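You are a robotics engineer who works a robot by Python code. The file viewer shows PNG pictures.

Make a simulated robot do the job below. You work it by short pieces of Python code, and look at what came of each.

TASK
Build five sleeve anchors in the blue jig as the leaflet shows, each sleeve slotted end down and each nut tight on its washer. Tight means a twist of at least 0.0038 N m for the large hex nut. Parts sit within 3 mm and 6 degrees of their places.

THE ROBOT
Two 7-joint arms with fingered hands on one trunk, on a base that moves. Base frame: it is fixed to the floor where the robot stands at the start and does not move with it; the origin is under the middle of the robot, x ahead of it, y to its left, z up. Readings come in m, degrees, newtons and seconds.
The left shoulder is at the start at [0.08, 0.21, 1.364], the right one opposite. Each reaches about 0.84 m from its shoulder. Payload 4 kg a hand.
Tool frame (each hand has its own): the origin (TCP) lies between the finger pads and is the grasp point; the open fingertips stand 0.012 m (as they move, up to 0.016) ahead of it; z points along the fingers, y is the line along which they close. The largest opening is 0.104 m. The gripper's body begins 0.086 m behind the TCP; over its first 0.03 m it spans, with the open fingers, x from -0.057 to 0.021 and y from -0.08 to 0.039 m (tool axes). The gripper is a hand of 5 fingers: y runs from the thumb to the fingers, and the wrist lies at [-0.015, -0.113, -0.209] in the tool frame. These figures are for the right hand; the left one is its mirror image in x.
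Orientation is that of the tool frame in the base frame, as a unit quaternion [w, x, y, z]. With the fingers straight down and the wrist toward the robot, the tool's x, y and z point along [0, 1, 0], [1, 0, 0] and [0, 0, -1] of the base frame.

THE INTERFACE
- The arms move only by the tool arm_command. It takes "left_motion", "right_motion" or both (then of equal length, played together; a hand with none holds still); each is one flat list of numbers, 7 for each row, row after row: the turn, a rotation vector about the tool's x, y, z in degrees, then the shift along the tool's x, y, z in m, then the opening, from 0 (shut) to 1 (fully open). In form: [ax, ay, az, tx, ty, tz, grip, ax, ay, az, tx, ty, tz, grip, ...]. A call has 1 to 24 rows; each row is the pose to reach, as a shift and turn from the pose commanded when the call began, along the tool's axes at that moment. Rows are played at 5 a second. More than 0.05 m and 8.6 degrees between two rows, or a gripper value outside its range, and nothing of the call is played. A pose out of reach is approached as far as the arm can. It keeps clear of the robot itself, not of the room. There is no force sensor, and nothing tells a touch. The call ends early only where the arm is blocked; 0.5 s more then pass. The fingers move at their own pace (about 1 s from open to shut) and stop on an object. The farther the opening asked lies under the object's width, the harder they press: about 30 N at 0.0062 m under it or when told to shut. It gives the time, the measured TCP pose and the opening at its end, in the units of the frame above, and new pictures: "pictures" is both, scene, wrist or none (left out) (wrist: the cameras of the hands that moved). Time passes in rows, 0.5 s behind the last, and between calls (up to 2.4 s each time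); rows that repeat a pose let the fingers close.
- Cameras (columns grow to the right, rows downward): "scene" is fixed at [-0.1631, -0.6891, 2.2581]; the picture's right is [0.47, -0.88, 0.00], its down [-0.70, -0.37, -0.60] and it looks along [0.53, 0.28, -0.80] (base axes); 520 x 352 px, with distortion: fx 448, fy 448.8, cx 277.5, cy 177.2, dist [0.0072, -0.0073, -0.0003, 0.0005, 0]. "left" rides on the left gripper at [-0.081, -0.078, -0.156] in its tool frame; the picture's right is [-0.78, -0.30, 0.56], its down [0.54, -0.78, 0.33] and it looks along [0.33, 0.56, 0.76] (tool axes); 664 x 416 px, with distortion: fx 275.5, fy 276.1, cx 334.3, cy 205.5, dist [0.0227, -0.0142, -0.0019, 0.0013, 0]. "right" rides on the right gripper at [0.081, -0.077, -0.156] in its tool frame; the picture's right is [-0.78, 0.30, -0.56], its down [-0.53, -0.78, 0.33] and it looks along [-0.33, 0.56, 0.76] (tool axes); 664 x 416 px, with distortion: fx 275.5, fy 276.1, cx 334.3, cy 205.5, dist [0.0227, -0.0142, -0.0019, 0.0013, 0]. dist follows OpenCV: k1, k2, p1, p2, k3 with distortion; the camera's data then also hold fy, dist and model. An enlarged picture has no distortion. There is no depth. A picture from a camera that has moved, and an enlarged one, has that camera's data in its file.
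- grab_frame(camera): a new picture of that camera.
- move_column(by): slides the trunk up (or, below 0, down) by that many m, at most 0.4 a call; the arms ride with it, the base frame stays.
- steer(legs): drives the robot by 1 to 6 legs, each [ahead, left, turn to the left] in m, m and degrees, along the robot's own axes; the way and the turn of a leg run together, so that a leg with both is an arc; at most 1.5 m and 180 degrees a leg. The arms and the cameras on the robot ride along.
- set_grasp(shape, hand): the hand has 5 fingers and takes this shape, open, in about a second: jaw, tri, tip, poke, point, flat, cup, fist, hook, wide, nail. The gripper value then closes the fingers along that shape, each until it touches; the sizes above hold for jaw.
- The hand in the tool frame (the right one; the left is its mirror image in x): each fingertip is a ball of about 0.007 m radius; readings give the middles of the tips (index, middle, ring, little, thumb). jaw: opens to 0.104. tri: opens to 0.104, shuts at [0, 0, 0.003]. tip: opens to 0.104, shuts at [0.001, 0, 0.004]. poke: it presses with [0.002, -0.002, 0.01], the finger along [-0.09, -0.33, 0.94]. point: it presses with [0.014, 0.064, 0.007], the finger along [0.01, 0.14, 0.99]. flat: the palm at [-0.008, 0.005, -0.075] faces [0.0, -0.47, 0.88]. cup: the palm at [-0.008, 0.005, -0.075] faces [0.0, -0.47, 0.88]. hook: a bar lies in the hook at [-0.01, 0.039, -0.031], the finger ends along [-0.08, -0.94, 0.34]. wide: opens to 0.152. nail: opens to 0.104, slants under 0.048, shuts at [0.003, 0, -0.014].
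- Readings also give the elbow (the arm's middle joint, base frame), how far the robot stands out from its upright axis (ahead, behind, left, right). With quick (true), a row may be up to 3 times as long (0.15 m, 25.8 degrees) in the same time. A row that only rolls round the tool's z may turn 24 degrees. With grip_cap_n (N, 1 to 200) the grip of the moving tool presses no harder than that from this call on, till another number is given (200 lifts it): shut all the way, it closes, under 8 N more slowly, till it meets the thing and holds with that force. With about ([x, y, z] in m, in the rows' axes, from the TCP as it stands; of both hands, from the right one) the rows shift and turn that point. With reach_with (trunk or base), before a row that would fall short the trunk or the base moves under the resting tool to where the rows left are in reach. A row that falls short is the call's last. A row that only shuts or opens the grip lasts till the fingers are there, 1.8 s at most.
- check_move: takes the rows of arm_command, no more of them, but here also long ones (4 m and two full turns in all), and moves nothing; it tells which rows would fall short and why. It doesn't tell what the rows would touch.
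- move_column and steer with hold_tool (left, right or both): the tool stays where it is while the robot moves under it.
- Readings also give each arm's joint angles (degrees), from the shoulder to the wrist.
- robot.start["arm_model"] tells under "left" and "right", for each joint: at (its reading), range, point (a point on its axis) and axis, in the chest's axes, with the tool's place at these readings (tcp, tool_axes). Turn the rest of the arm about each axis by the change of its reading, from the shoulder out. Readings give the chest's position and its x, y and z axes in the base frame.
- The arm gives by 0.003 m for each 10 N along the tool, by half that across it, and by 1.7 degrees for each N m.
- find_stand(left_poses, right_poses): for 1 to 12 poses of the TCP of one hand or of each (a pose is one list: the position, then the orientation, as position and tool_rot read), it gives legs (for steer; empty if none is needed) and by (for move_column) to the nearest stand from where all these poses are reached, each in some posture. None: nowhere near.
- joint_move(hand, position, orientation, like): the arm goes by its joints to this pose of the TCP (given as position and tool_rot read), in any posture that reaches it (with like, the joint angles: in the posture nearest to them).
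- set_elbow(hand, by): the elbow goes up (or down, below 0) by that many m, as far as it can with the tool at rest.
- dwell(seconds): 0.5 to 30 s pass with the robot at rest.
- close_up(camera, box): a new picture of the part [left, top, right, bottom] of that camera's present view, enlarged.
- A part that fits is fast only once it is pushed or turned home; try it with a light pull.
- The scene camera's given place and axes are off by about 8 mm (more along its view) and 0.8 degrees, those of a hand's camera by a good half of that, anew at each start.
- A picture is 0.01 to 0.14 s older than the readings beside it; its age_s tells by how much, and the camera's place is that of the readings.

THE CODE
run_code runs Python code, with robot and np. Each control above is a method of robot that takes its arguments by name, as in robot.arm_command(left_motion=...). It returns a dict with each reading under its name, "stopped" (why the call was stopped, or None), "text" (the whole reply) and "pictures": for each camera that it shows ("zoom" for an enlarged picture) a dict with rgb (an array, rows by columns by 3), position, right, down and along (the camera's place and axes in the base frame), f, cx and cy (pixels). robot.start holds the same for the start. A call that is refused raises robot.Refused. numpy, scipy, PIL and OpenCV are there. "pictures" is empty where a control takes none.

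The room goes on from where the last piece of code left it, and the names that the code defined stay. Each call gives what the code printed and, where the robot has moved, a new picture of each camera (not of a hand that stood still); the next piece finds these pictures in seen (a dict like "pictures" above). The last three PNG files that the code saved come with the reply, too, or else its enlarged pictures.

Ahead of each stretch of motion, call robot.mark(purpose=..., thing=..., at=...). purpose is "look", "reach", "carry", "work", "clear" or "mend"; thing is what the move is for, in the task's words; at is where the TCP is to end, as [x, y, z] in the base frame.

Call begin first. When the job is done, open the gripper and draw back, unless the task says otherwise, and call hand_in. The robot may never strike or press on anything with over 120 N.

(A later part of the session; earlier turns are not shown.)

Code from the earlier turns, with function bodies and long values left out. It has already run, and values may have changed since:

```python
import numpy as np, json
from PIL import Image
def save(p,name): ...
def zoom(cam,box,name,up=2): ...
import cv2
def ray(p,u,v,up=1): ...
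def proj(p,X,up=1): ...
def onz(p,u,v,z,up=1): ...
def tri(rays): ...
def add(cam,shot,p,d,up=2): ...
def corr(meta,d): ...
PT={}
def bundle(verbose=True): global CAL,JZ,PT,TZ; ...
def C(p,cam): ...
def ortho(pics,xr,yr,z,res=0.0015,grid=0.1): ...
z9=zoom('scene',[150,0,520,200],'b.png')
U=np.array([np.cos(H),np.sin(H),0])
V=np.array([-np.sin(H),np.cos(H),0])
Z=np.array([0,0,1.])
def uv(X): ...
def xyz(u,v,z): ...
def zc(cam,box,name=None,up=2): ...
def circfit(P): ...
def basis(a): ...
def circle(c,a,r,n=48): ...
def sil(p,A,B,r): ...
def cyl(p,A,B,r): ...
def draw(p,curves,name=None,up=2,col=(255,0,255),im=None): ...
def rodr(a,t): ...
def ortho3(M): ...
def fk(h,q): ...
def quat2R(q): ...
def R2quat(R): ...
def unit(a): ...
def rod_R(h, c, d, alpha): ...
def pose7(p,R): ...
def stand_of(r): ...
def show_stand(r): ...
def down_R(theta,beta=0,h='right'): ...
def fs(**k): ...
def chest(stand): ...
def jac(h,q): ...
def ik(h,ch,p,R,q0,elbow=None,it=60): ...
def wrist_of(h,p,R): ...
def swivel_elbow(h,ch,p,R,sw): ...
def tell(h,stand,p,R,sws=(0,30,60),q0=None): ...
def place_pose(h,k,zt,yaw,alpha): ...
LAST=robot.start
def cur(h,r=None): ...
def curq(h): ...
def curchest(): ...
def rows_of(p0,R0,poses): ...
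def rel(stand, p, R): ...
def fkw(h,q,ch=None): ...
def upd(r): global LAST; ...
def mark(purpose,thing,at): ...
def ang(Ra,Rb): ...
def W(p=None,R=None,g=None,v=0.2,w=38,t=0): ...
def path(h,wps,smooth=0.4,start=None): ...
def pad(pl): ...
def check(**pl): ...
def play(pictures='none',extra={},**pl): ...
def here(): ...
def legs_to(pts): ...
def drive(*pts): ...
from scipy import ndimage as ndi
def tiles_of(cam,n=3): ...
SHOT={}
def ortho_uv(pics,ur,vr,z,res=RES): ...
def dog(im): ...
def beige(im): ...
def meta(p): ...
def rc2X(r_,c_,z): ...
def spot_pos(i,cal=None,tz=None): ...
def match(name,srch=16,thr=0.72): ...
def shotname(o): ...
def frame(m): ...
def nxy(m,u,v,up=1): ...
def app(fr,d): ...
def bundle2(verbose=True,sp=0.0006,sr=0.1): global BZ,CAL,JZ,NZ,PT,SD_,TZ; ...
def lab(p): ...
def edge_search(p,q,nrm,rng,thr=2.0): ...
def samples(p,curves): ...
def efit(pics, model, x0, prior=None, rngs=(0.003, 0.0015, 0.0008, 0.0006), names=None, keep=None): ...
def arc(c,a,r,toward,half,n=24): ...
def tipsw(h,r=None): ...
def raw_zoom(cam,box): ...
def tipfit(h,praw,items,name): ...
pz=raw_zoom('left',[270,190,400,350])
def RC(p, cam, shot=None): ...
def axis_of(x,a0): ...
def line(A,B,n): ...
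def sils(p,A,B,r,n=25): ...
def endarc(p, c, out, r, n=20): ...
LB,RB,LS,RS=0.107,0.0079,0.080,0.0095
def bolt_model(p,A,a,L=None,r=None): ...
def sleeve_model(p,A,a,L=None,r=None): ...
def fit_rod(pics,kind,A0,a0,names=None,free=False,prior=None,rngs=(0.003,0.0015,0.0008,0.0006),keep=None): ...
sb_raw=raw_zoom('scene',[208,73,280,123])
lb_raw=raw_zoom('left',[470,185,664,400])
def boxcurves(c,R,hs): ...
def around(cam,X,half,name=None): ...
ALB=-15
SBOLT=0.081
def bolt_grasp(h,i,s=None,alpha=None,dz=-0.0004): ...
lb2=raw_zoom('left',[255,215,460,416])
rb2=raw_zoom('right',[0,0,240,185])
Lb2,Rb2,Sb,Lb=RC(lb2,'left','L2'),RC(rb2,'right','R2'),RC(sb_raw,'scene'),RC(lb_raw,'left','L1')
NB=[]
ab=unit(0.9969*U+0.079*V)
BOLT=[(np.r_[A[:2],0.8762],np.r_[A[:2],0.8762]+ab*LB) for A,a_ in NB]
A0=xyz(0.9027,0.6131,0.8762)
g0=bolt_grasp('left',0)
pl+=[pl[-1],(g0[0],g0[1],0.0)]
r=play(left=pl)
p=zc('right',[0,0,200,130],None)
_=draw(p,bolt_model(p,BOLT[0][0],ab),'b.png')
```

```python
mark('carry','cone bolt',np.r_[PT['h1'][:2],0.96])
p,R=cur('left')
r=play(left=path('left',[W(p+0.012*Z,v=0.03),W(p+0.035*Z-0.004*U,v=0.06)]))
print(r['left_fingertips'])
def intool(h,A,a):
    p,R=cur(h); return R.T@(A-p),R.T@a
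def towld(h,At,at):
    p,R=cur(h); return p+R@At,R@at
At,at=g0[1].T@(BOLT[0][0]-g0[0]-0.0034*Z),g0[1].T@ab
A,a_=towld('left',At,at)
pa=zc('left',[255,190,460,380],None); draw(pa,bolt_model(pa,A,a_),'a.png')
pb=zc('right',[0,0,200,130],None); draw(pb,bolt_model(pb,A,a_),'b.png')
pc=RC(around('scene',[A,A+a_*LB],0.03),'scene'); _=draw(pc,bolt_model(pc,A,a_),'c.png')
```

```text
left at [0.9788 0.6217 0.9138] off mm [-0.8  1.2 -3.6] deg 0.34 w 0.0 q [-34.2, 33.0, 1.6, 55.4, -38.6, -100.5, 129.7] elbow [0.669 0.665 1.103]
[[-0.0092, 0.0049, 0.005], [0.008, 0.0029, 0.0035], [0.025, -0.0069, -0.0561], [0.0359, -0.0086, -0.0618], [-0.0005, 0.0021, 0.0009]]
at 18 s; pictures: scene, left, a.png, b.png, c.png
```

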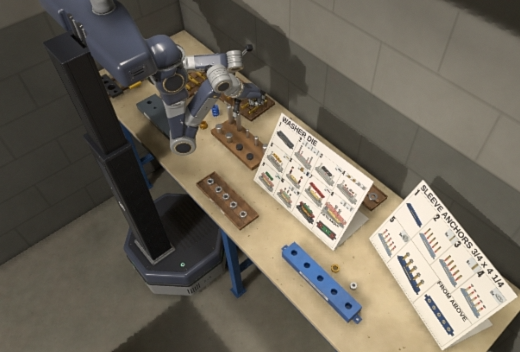

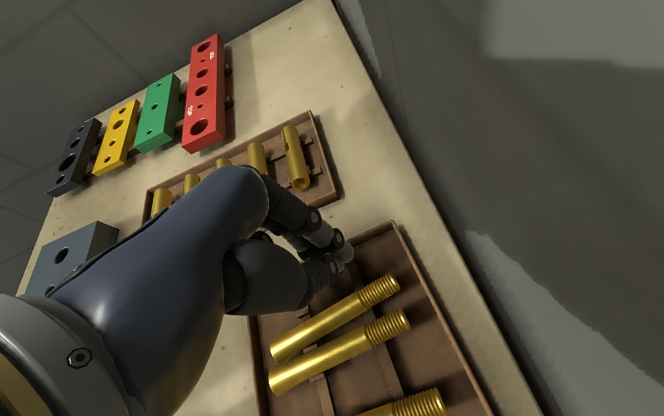

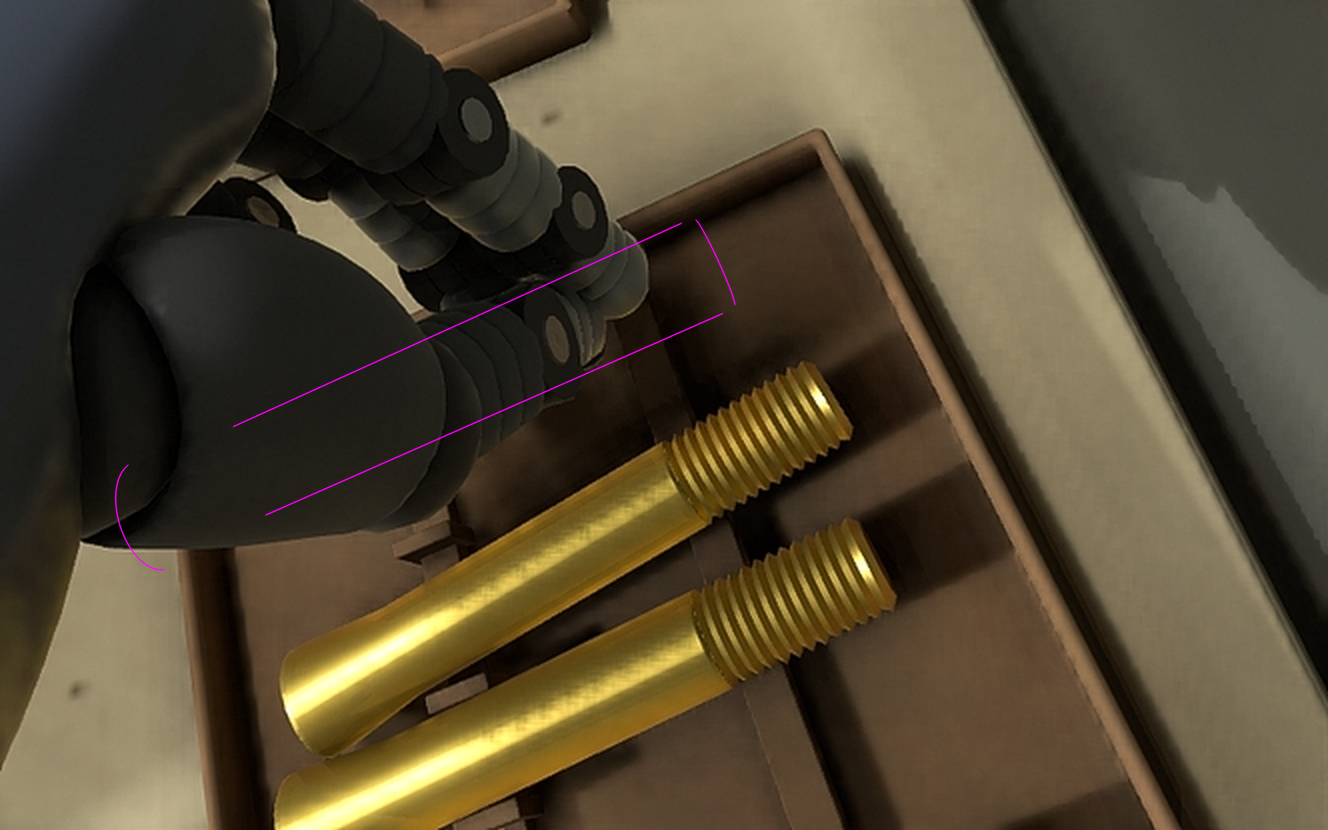

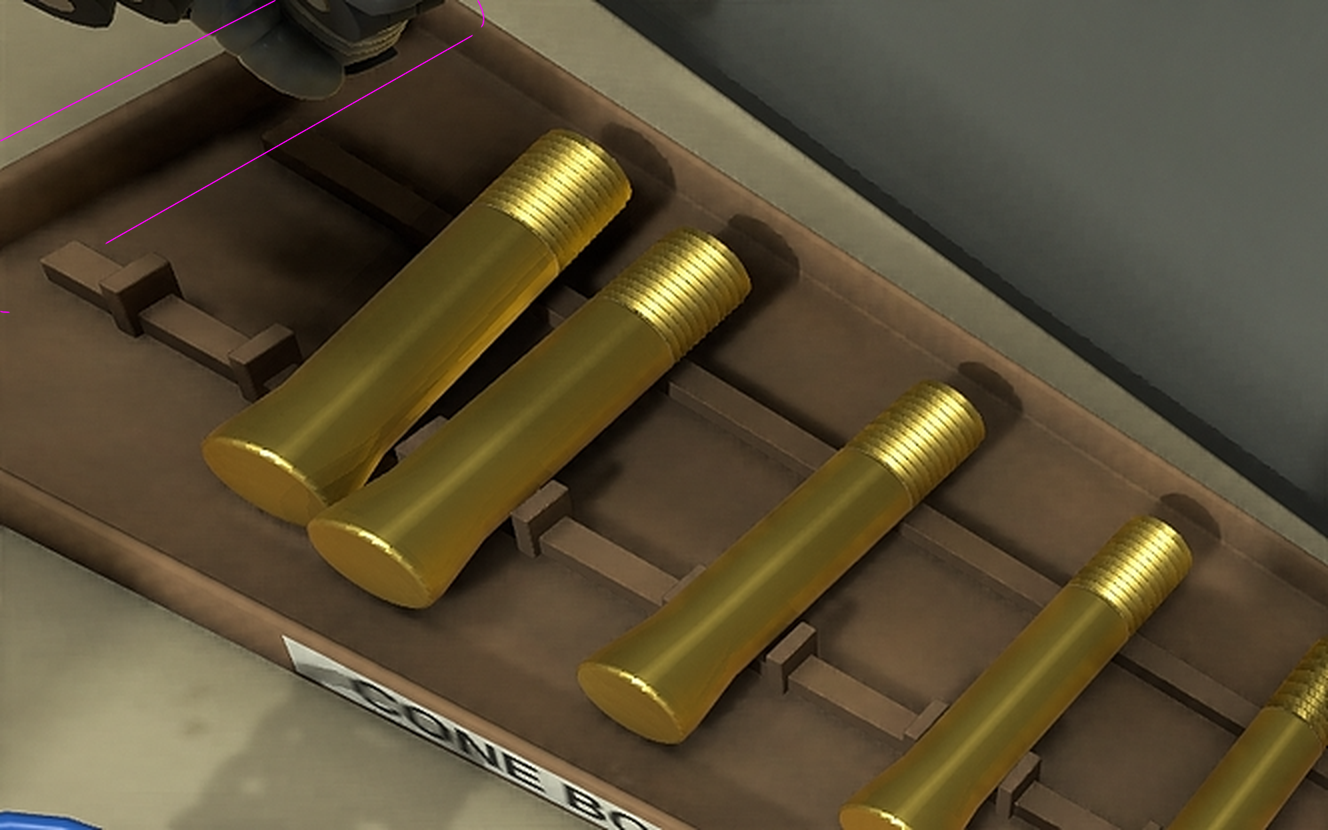

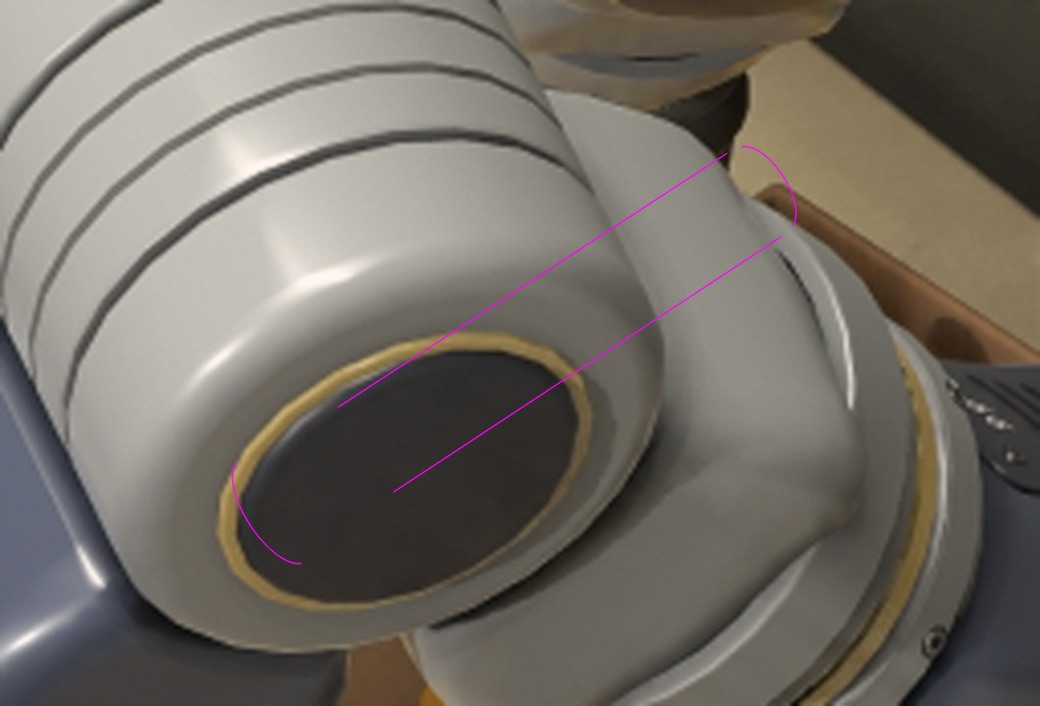

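```python
pL1,RL1=np.array([0.8504,0.3123,1.0104]),quat2R([0.254,0.123,0.959,-0.031])
P6=RC(pz,'left')
def on_toolx(p,u,v,x,pR):
    o,d=ray(p,u,v,2); o=pR[1].T@(o-pR[0]); d=pR[1].T@d; return o+d*(x-o[0])/d[0]
for n,q,xs in [('thumb IP',(711,615),(-0.009,-0.011)),('index DIP',(636,114),(-0.016,-0.018)),('index PIP',(521,12),(-0.017,-0.02)),('ring PIP',(304,250),(0.018,0.021)),('idx tip',(661,219),(-0.009,)),('thumb tip',(722,565),(0,))]:
    print(n,[on_toolx(P6,*q,x,(pL1,RL1)).round(4) for x in xs])
la=raw_zoom('left',[240,240,440,416]); La=RC(la,'left'); Pb=RC(raw_zoom('right',[0,0,200,130]),'right')
A=onz(pb,268,482,0.8762,2); B=onz(pb,594,168,0.8762,2)
zp=lambda A,a:np.r_[(A[2]-0.8762)/0.0003,a[2]/0.003]
A0,a0,info,x,sd=fit_rod([La,Pb],'bolt',A,unit(B-A),names=['a.png',None],prior=zp); print(uv(A0),uv(a0),info)
A1,a1,info,x,sd=fit_rod([La,Pb],'bolt',BOLT[1][0],ab,names=[None,'b.png'],prior=zp); print(uv(A1),uv(a1),info)
nb=np.cross(Z,ab); O=BOLT[1][0]
def sn(X): return np.array([(X-O)@ab,(X-O)@nb,X[2]])
for s in (0,0.031,0.06,0.08,0.1): print(s,sn(A0+s*a0),sn(A1+s*a1))
Image.fromarray(ortho_uv([Pb],(0.89,1.04),(0.5,0.66),0.8684,0.0002)[0]).save('c.png')
for n,q in [('stop0R top',[(228,352),(284,323),(296,329),(243,361)]),('stop0L top',[(101,280),(156,253),(167,258),(115,289)]),('stop1L top',[(395,447),(437,416)])]: print(n,[sn(onz(Pb,*t,0.8735,2)).round(4) for t in q])
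print('far rail',[sn(onz(Pb,*t,0.8684,2)).round(4) for t in [(262,143),(305,120),(672,381),(690,362)]])
```

```text
thumb IP [array([-0.009 , -0.0347, -0.0181]), array([-0.011 , -0.0357, -0.0217])]
index DIP [array([-0.016 ,  0.0336, -0.0075]), array([-0.018 ,  0.0306, -0.0117])]
index PIP [array([-0.017 ,  0.04  , -0.0314]), array([-0.02  ,  0.0352, -0.0368])]
ring PIP [array([ 0.018 ,  0.0219, -0.0402]), array([ 0.021 ,  0.0246, -0.0368])]
idx tip [array([-0.009 ,  0.0235,  0.0031])]
thumb tip [array([ 0.    , -0.0234,  0.0045])]
[0.9089 0.5837 0.8779] [ 0.9777  0.21   -0.0045] ['75/120', '116/120']
[0.9055 0.5645 0.8778] [ 0.9899  0.1414 -0.0033] ['83/120', '112/120']
0 [0.0041 0.015  0.8779] [-0.0008 -0.0038  0.8778]
0.031 [0.0348 0.0191 0.8777] [ 0.0301 -0.0019  0.8777]
0.06 [0.0635 0.023  0.8776] [ 0.059  -0.0001  0.8776]
0.08 [0.0834 0.0256 0.8775] [0.079  0.0012 0.8775]
0.1 [0.1032 0.0283 0.8774] [0.099  0.0025 0.8774]
stop0R top [array([0.0275, 0.0379, 0.8735]), array([0.0392, 0.037 , 0.8735]), array([0.0394, 0.0352, 0.8735]), array([0.0273, 0.0355, 0.8735])]
stop0L top [array([0.0276, 0.0572, 0.8735]), array([0.0386, 0.0566, 0.8735]), array([0.0389, 0.0551, 0.8735]), array([0.0274, 0.055 , 0.8735])]
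stop1L top [array([0.0272, 0.011 , 0.8735]), array([0.0381, 0.0112, 0.8735])]
far rail [array([0.0767, 0.0669, 0.8684]), array([0.0872, 0.0667, 0.8684]), array([ 0.0788, -0.005 ,  0.8684]), array([ 0.0856, -0.0043,  0.8684])]
at 18 s; pictures: a.png, b.png, c.png
```

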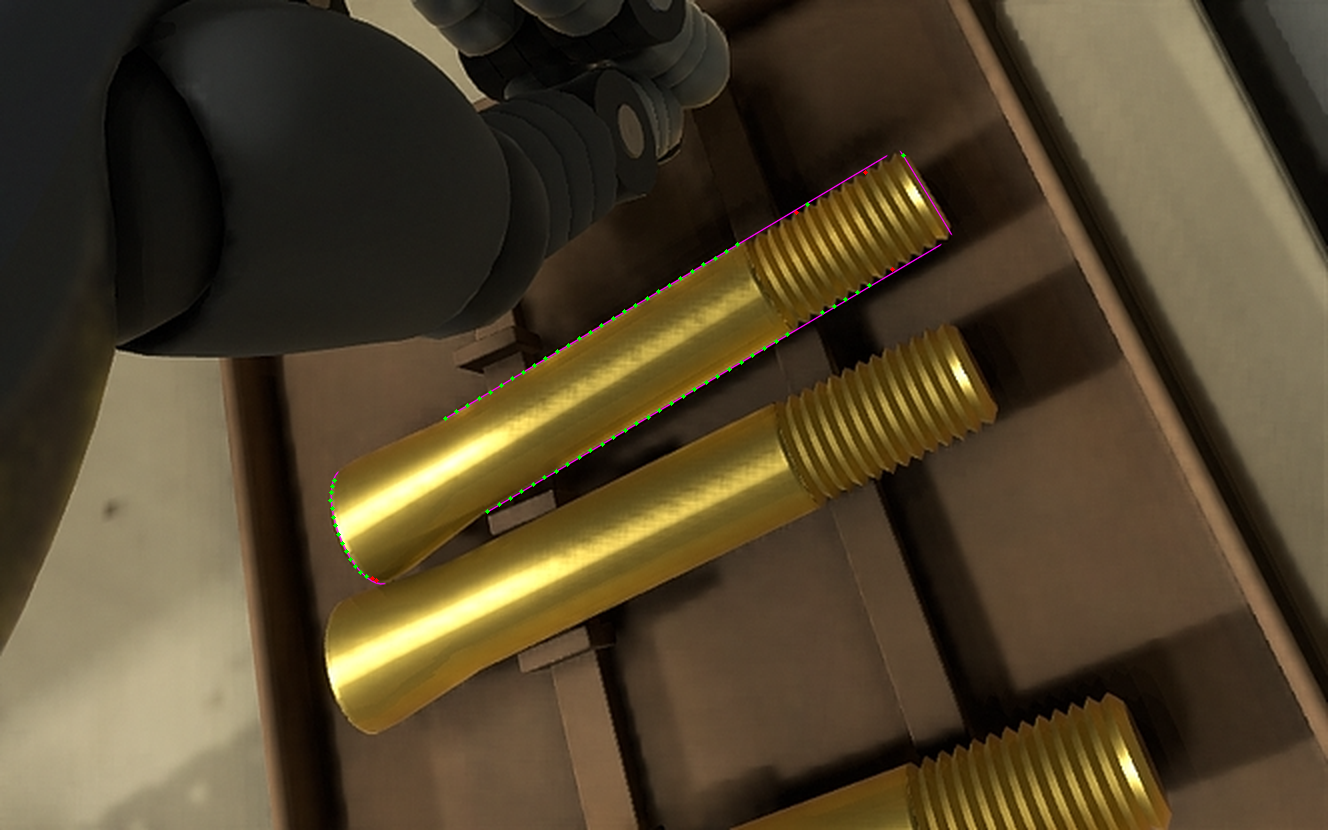

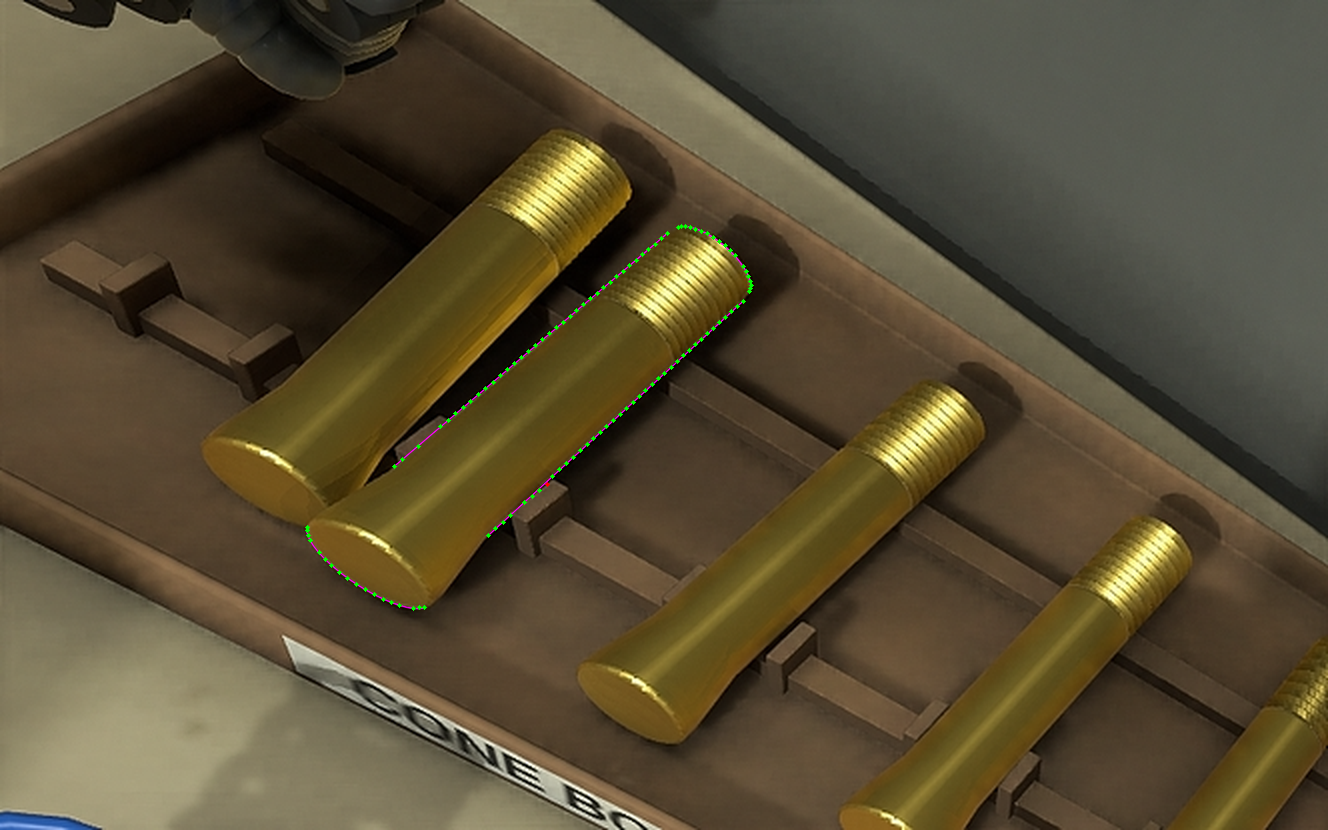

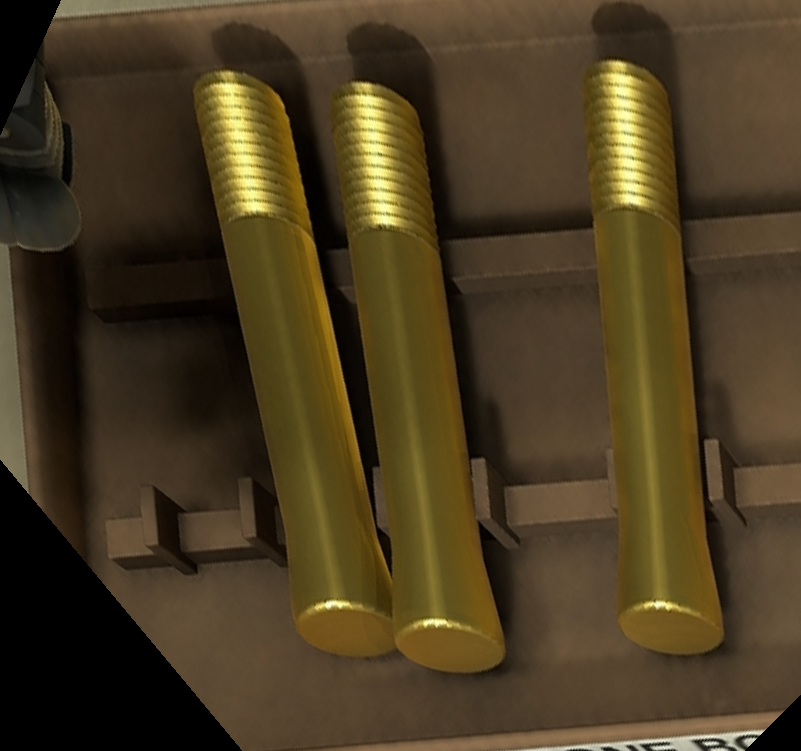

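```python
Z9=RC(z9,'scene')
pw=RC(raw_zoom('right',[370,20,600,165]),'right'); Image.fromarray(draw(pw,[])).save('a.png')
pw2=RC(raw_zoom('scene',[300,60,440,180]),'scene'); Image.fromarray(draw(pw2,[])).save('b.png')
def wall_ortho(p,u,vr,zr,res=0.001):
    vs=np.arange(vr[1],vr[0],-res); zs=np.arange(zr[1],zr[0],-res); Vg,Zg=np.meshgrid(vs,zs)
    q=proj(p,u*U+Vg.reshape(-1,1)*V+Zg.reshape(-1,1)*Z).astype(np.float32)
    return cv2.remap(p['rgb'],q[:,0].reshape(Vg.shape),q[:,1].reshape(Vg.shape),cv2.INTER_LINEAR)
def enh(im):
    g=np.log(im.mean(2)+5); d=ndi.gaussian_filter(g,1.5)-ndi.gaussian_filter(g,10); return np.clip(128+d*2000,0,255).astype(np.uint8)
o1=enh(wall_ortho(pw,1.07,(-0.4,0.3),(0.86,1.25)));o2=enh(wall_ortho(pw2,1.07,(-0.4,0.3),(0.86,1.25)))
Image.fromarray(np.hstack([o1,o2])).save('c.png')
```

```text
at 18 s; pictures: a.png, b.png, c.png
```

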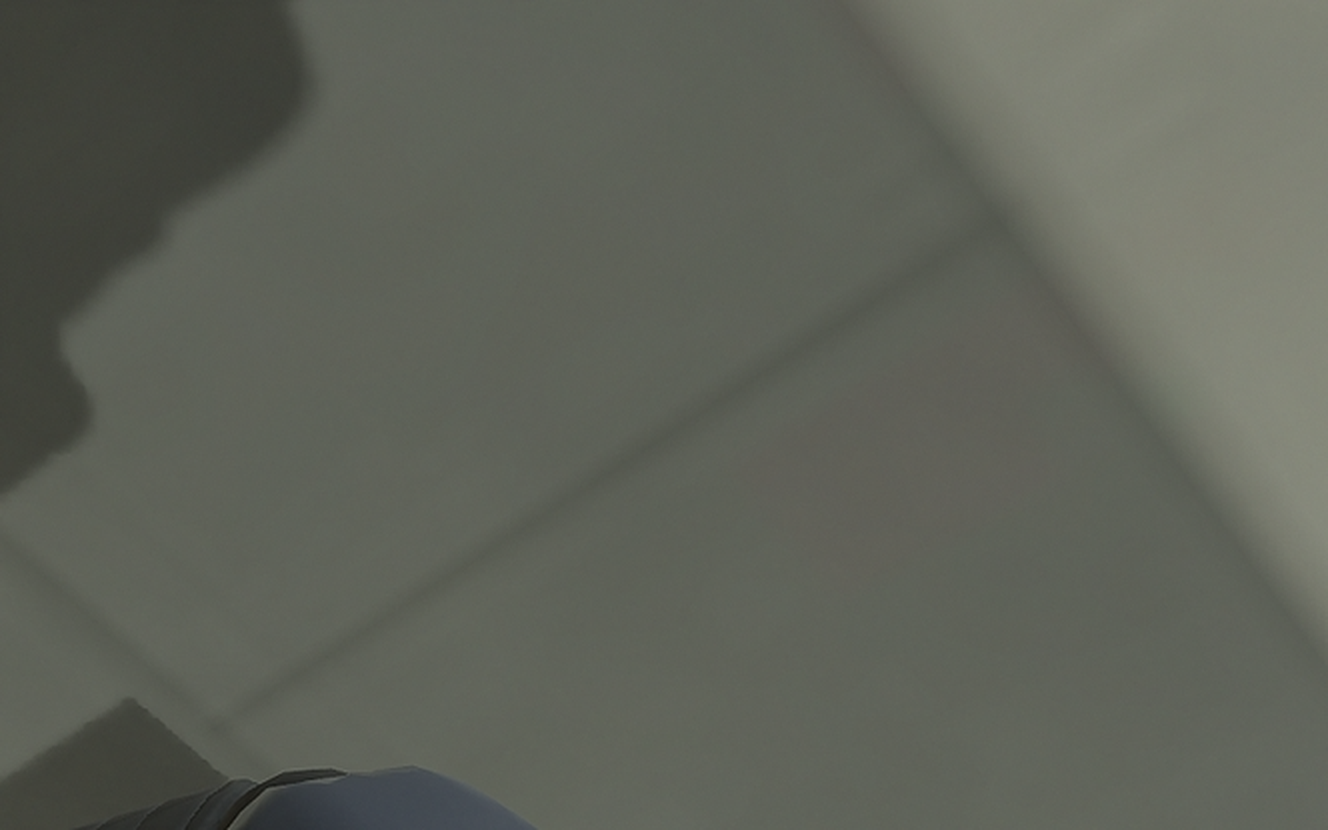

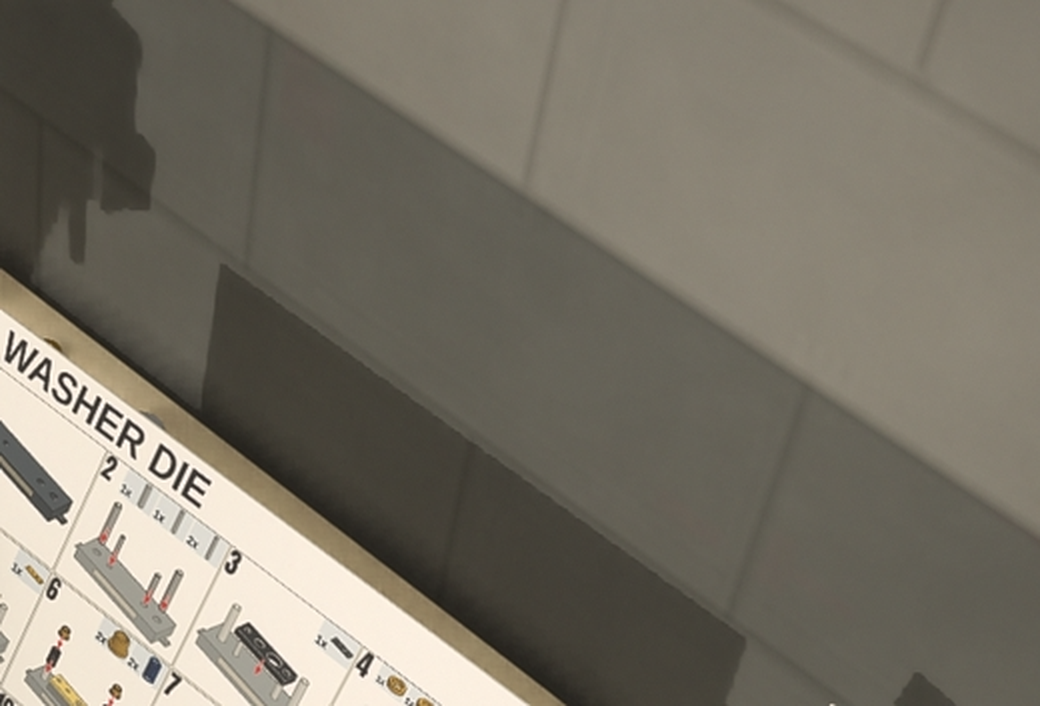

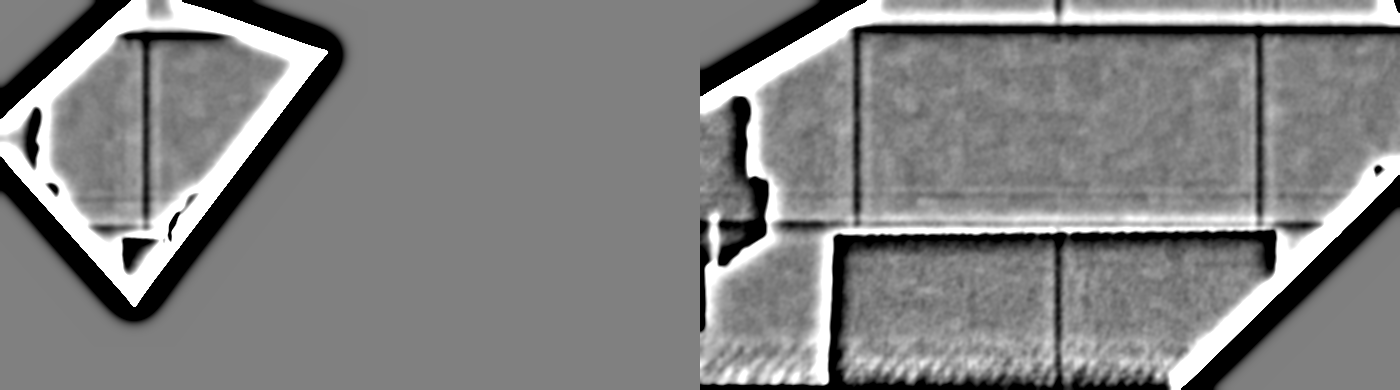

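```python
for a,b in [((222,724),(246,262)),((996,222),(270,34))]:
    X,e=tri([ray(pw,*a,2),ray(pw2,*b,2)]); print(uv(X),e)
mark('mend','cone bolt',A0+0.06*a0)
R=rod_R('left',-a0,-Z,-11); n0=np.cross(Z,a0); th=np.array([0,-0.0175,0.003])
c=A0+0.061*a0; c[2]=0.8903
t1=c-0.0085*n0; t2=t1+0.019*n0
pl=path('left',[W(t1-R@th+0.008*Z,R,0.20,v=0.05),W(t1-R@th,v=0.03),W(t=0.2),W(t2-R@th,v=0.022),W(t2-R@th+0.005*Z,v=0.03)])
print('camera u',uv(t2-R@th+R@np.array([-0.103,-0.077,-0.156]))[0])
if check(left=pl): r=play(left=pl)
print(r['left_fingertips'])
La=RC(raw_zoom('left',[240,200,450,400]),'left'); Pb=RC(raw_zoom('right',[0,0,200,130]),'right'); draw(La,[],'a.png'); _=draw(Pb,[],'b.png')
```

```text
[1.078  0.1505 1.02  ] [0.5, 0.5]
[1.0773 0.1496 1.2127] [1.2, 1.2]
camera u 1.0487789072839369
12 rows: every row is in reach
left at [0.9632 0.6225 0.8979] off mm [ 1.1 -1.3 -0.3] deg 0.37 w 0.0222 q [-34.8, 35.5, 4.4, 49.6, -36.3, -103.4, 134.6] elbow [0.675 0.658 1.108]
[[-0.0085, 0.0174, 0.0034], [0.009, 0.0174, 0.0041], [0.0251, -0.0066, -0.056], [0.0359, -0.0086, -0.0618], [0.0001, -0.0196, 0.0035]]
at 21 s; pictures: scene, left, a.png, b.png
```

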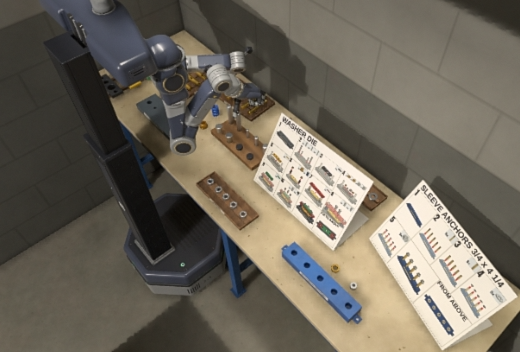

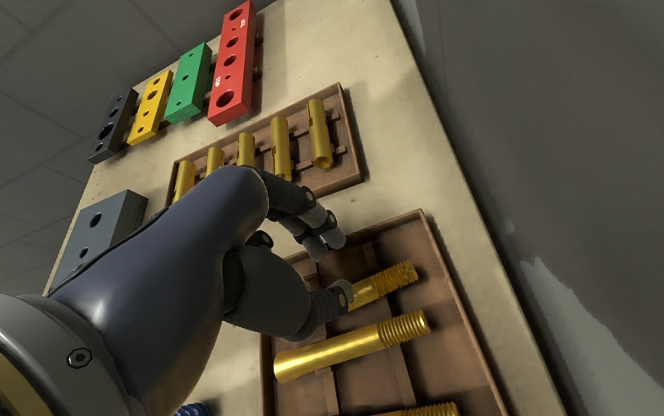

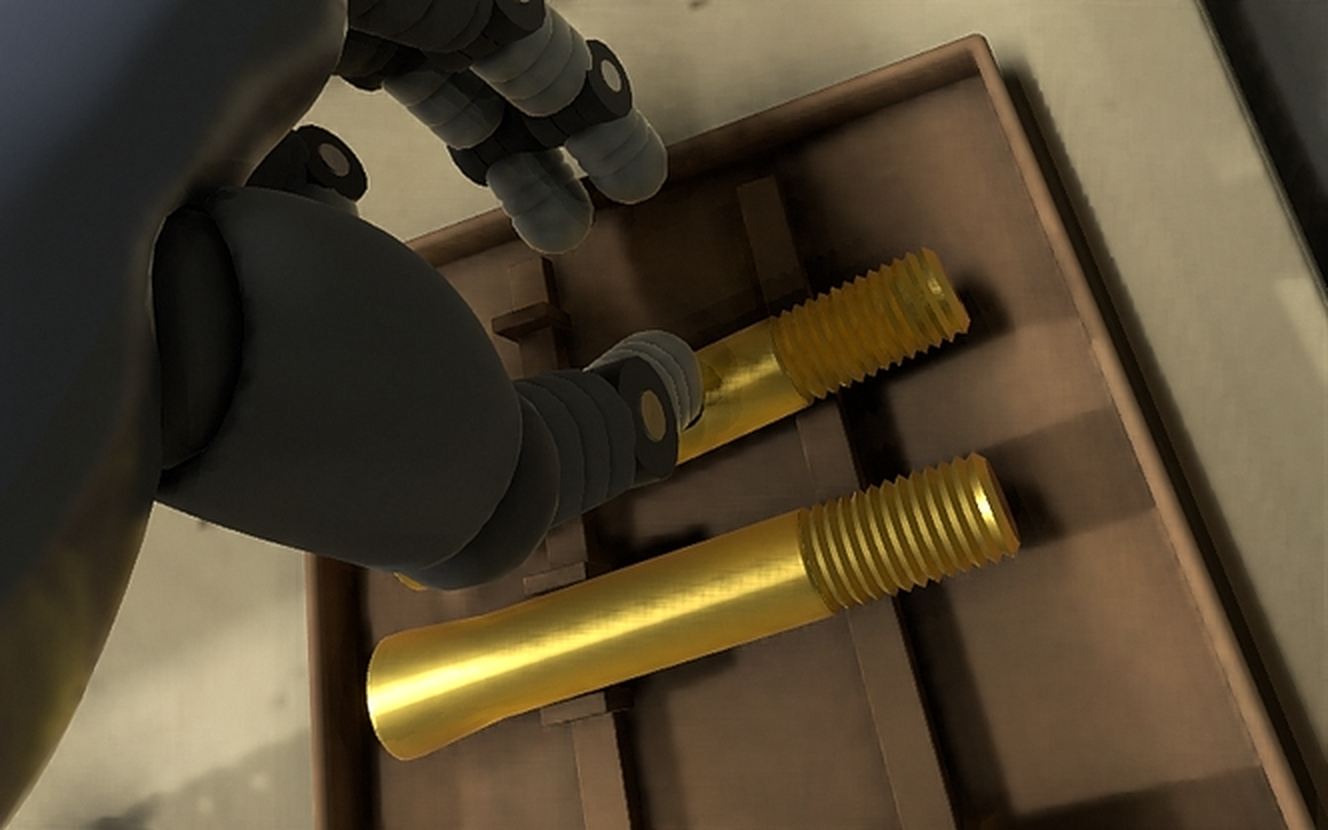

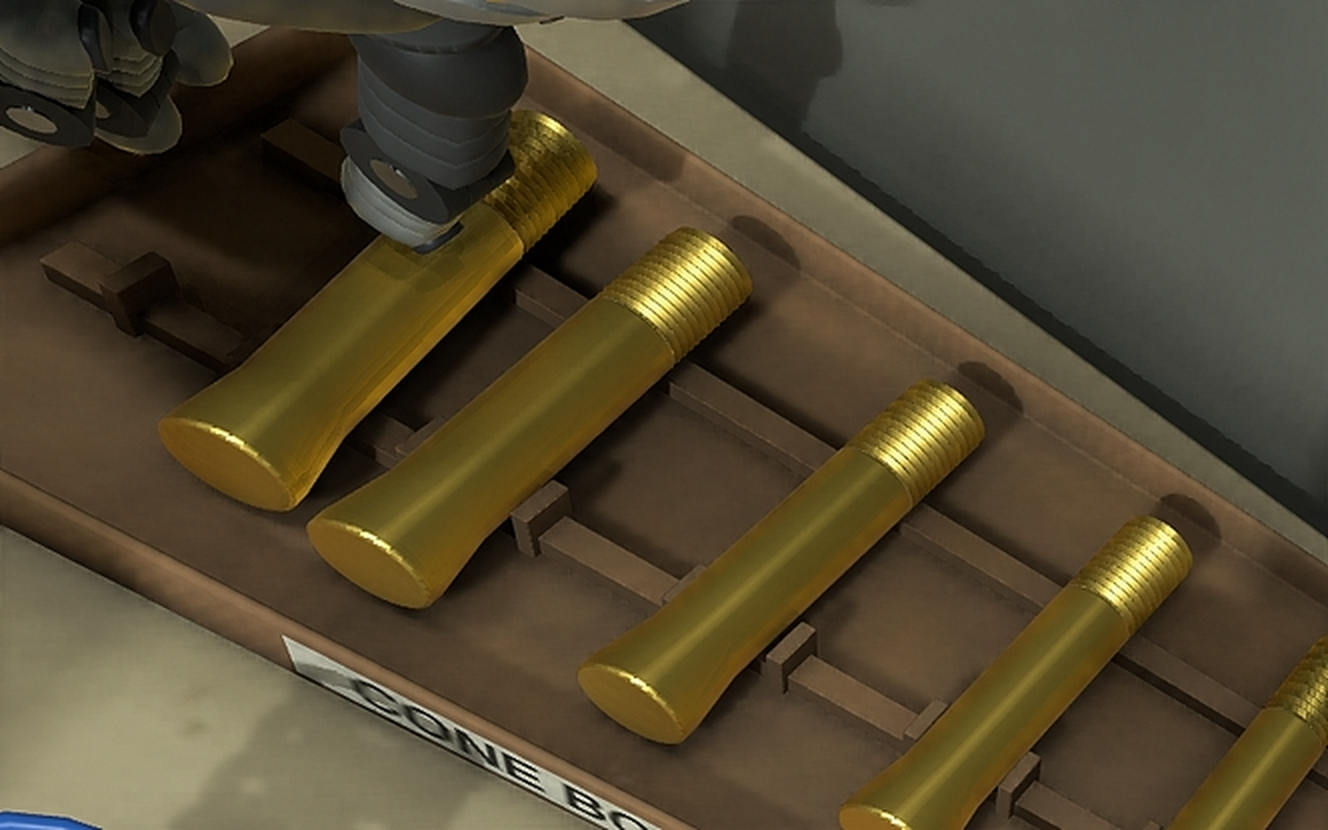

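```python
WALL=1.078
zp=lambda A,a:np.r_[(A[2]-0.877)/0.0005,a[2]/0.003]
A=onz(Pb,230,465,0.8775,2); B=onz(Pb,555,150,0.8775,2)
A0,a0,info,x,sd=fit_rod([La,Pb],'bolt',A,unit(B-A),names=['a.png','b.png'],prior=zp); print(uv(A0),uv(a0),info)
A1,a1,info,x,sd=fit_rod([La,Pb],'bolt',A1,a1,prior=zp); print(uv(A1),uv(a1),info)
for s in (0,0.031,0.06,0.08,0.1): print(s,sn(A0+s*a0),sn(A1+s*a1))
pl_=cur('left')
print('thumb IP pin',pl_[1].T@(tri([ray(La,653,415,2),ray(Pb,396,179,2)])[0]-pl_[0]))
for q,x in [((33,119),0.05),((100,110),0.035),((396,179),0.0095)]: print(on_toolx(Pb,*q,x,pl_))
print('tray floor', [uv(tri([ray(La,*a,2),ray(Pb,*b,2)])[0]) for a,b in [((565,320),(163,253)),((497,327),(102,281)),((524,582),(396,447)),((773,177),(291,118))]])
```

```text
[0.9078 0.5894 0.8779] [ 0.977   0.213  -0.0039] ['22/120', '101/120']
[0.9051 0.564  0.8788] [ 0.99    0.1409 -0.0076] ['66/120', '114/120']
0 [0.0034 0.0208 0.8779] [-0.0013 -0.0043  0.8788]
0.031 [0.0341 0.025  0.8778] [ 0.0297 -0.0024  0.8786]
0.06 [0.0629 0.0289 0.8776] [ 0.0586 -0.0006  0.8784]
0.08 [0.0827 0.0316 0.8776] [0.0786 0.0007 0.8782]
0.1 [0.1025 0.0343 0.8775] [0.0985 0.0019 0.8781]
thumb IP pin [ 0.001  -0.0236 -0.0031]
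[ 0.05   -0.0129 -0.0581]
[ 0.035  -0.0076 -0.0412]
[ 0.0095 -0.0282 -0.019 ]
tray floor [array([0.9411, 0.6247, 0.8737]), array([0.9281, 0.6248, 0.8754]), array([0.9312, 0.5794, 0.8761]), array([0.9857, 0.6419, 0.8693])]
at 21 s; pictures: a.png, b.png
```

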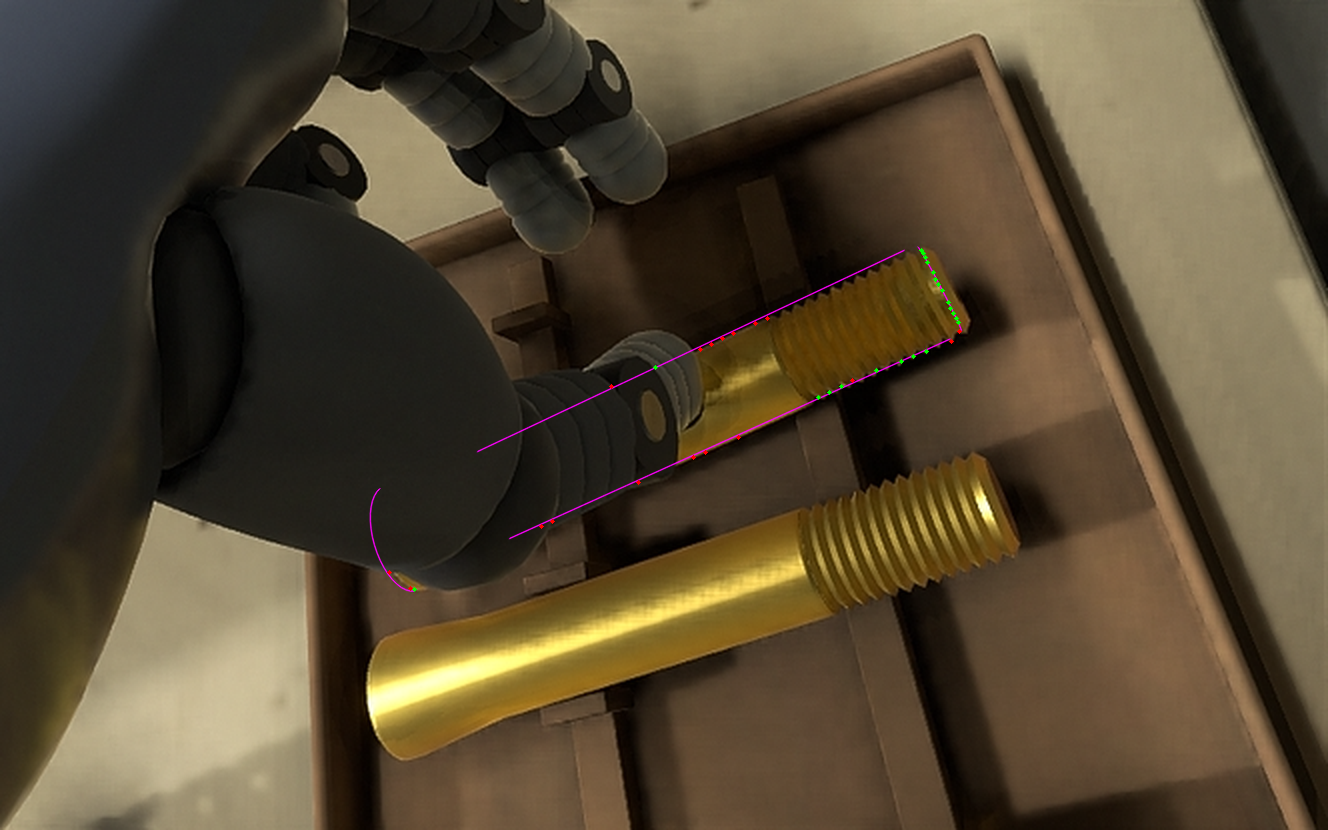

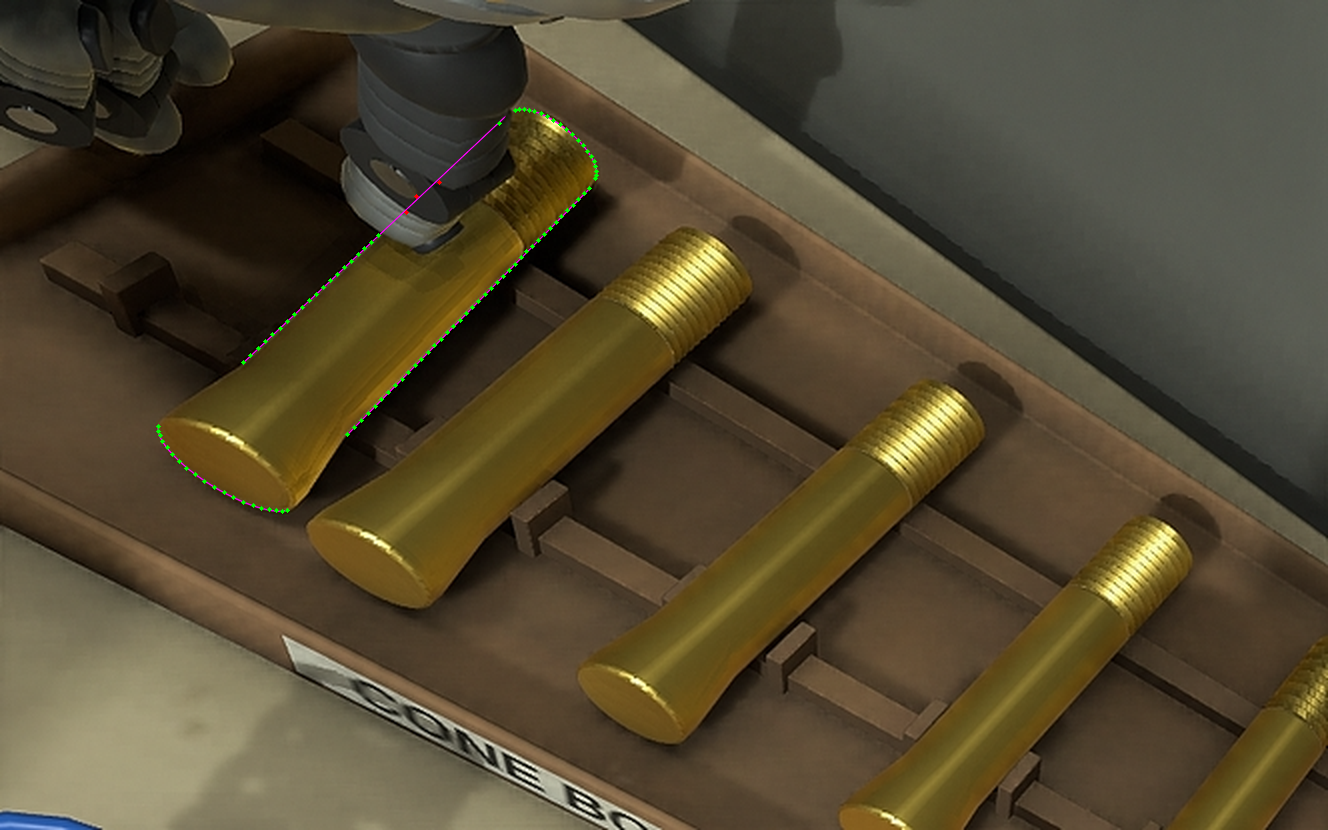

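```python
R=rod_R('left',-a0,-Z,-8); n0=np.cross(Z,a0); th=np.array([0,-0.0177,0.0033])
c=A0+0.0585*a0; c[2]=0.877
def T(dn,hh): return c+dn*n0+hh*Z-R@th
fin=T(-0.0118,-0.0038)
pl=path('left',[W(T(-0.0138,0.020),R,0.165,v=0.05,t=0.6),W(T(-0.0143,0.009),v=0.03),W(T(-0.0141,0.003),v=0.02),W(fin,v=0.015),W(t=0.2)])
fin2=fin-0.0012*n0
pl+=[(fin2,R,0.0)]*3
r=play(left=pl,extra=dict(grip_cap_n=10))
print(r['left_fingertips']); print([uv(t) for t in tipsw('left')[[0,1,4]]])
La=RC(raw_zoom('left',[240,200,450,400]),'left'); Pb=RC(raw_zoom('right',[0,0,200,130]),'right')
A,a_,info,x,sd=fit_rod([La,Pb],'bolt',A0+0.003*n0,a0,names=['a.png','b.png']); print(uv(A),uv(a_),info,intool('left',A+0.0585*a_,a_))
```

```text
left at [0.9628 0.6061 0.8774] off mm [-0.7 -0.3  0.9] deg 0.44 w 0.0113 q [-35.4, 40.4, 5.3, 38.2, -34.6, -100.6, 137.5] elbow [0.691 0.643 1.122]
[[-0.0093, 0.0097, 0.004], [0.0084, 0.0082, 0.0039], [0.0251, -0.0066, -0.056], [0.0369, -0.0081, -0.0619], [0.0005, -0.0178, 0.0039]]
[array([0.9702, 0.6177, 0.8748]), array([0.9534, 0.6124, 0.8724]), array([0.9667, 0.5887, 0.8734])]
[0.9074 0.5899 0.8804] [ 0.9702  0.2372 -0.0484] ['25/120', '15/120'] (array([-0.0009, -0.0026, -0.0001]), array([-0.9824,  0.0213,  0.1853]))
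at 24 s; pictures: scene, left, a.png, b.png
```

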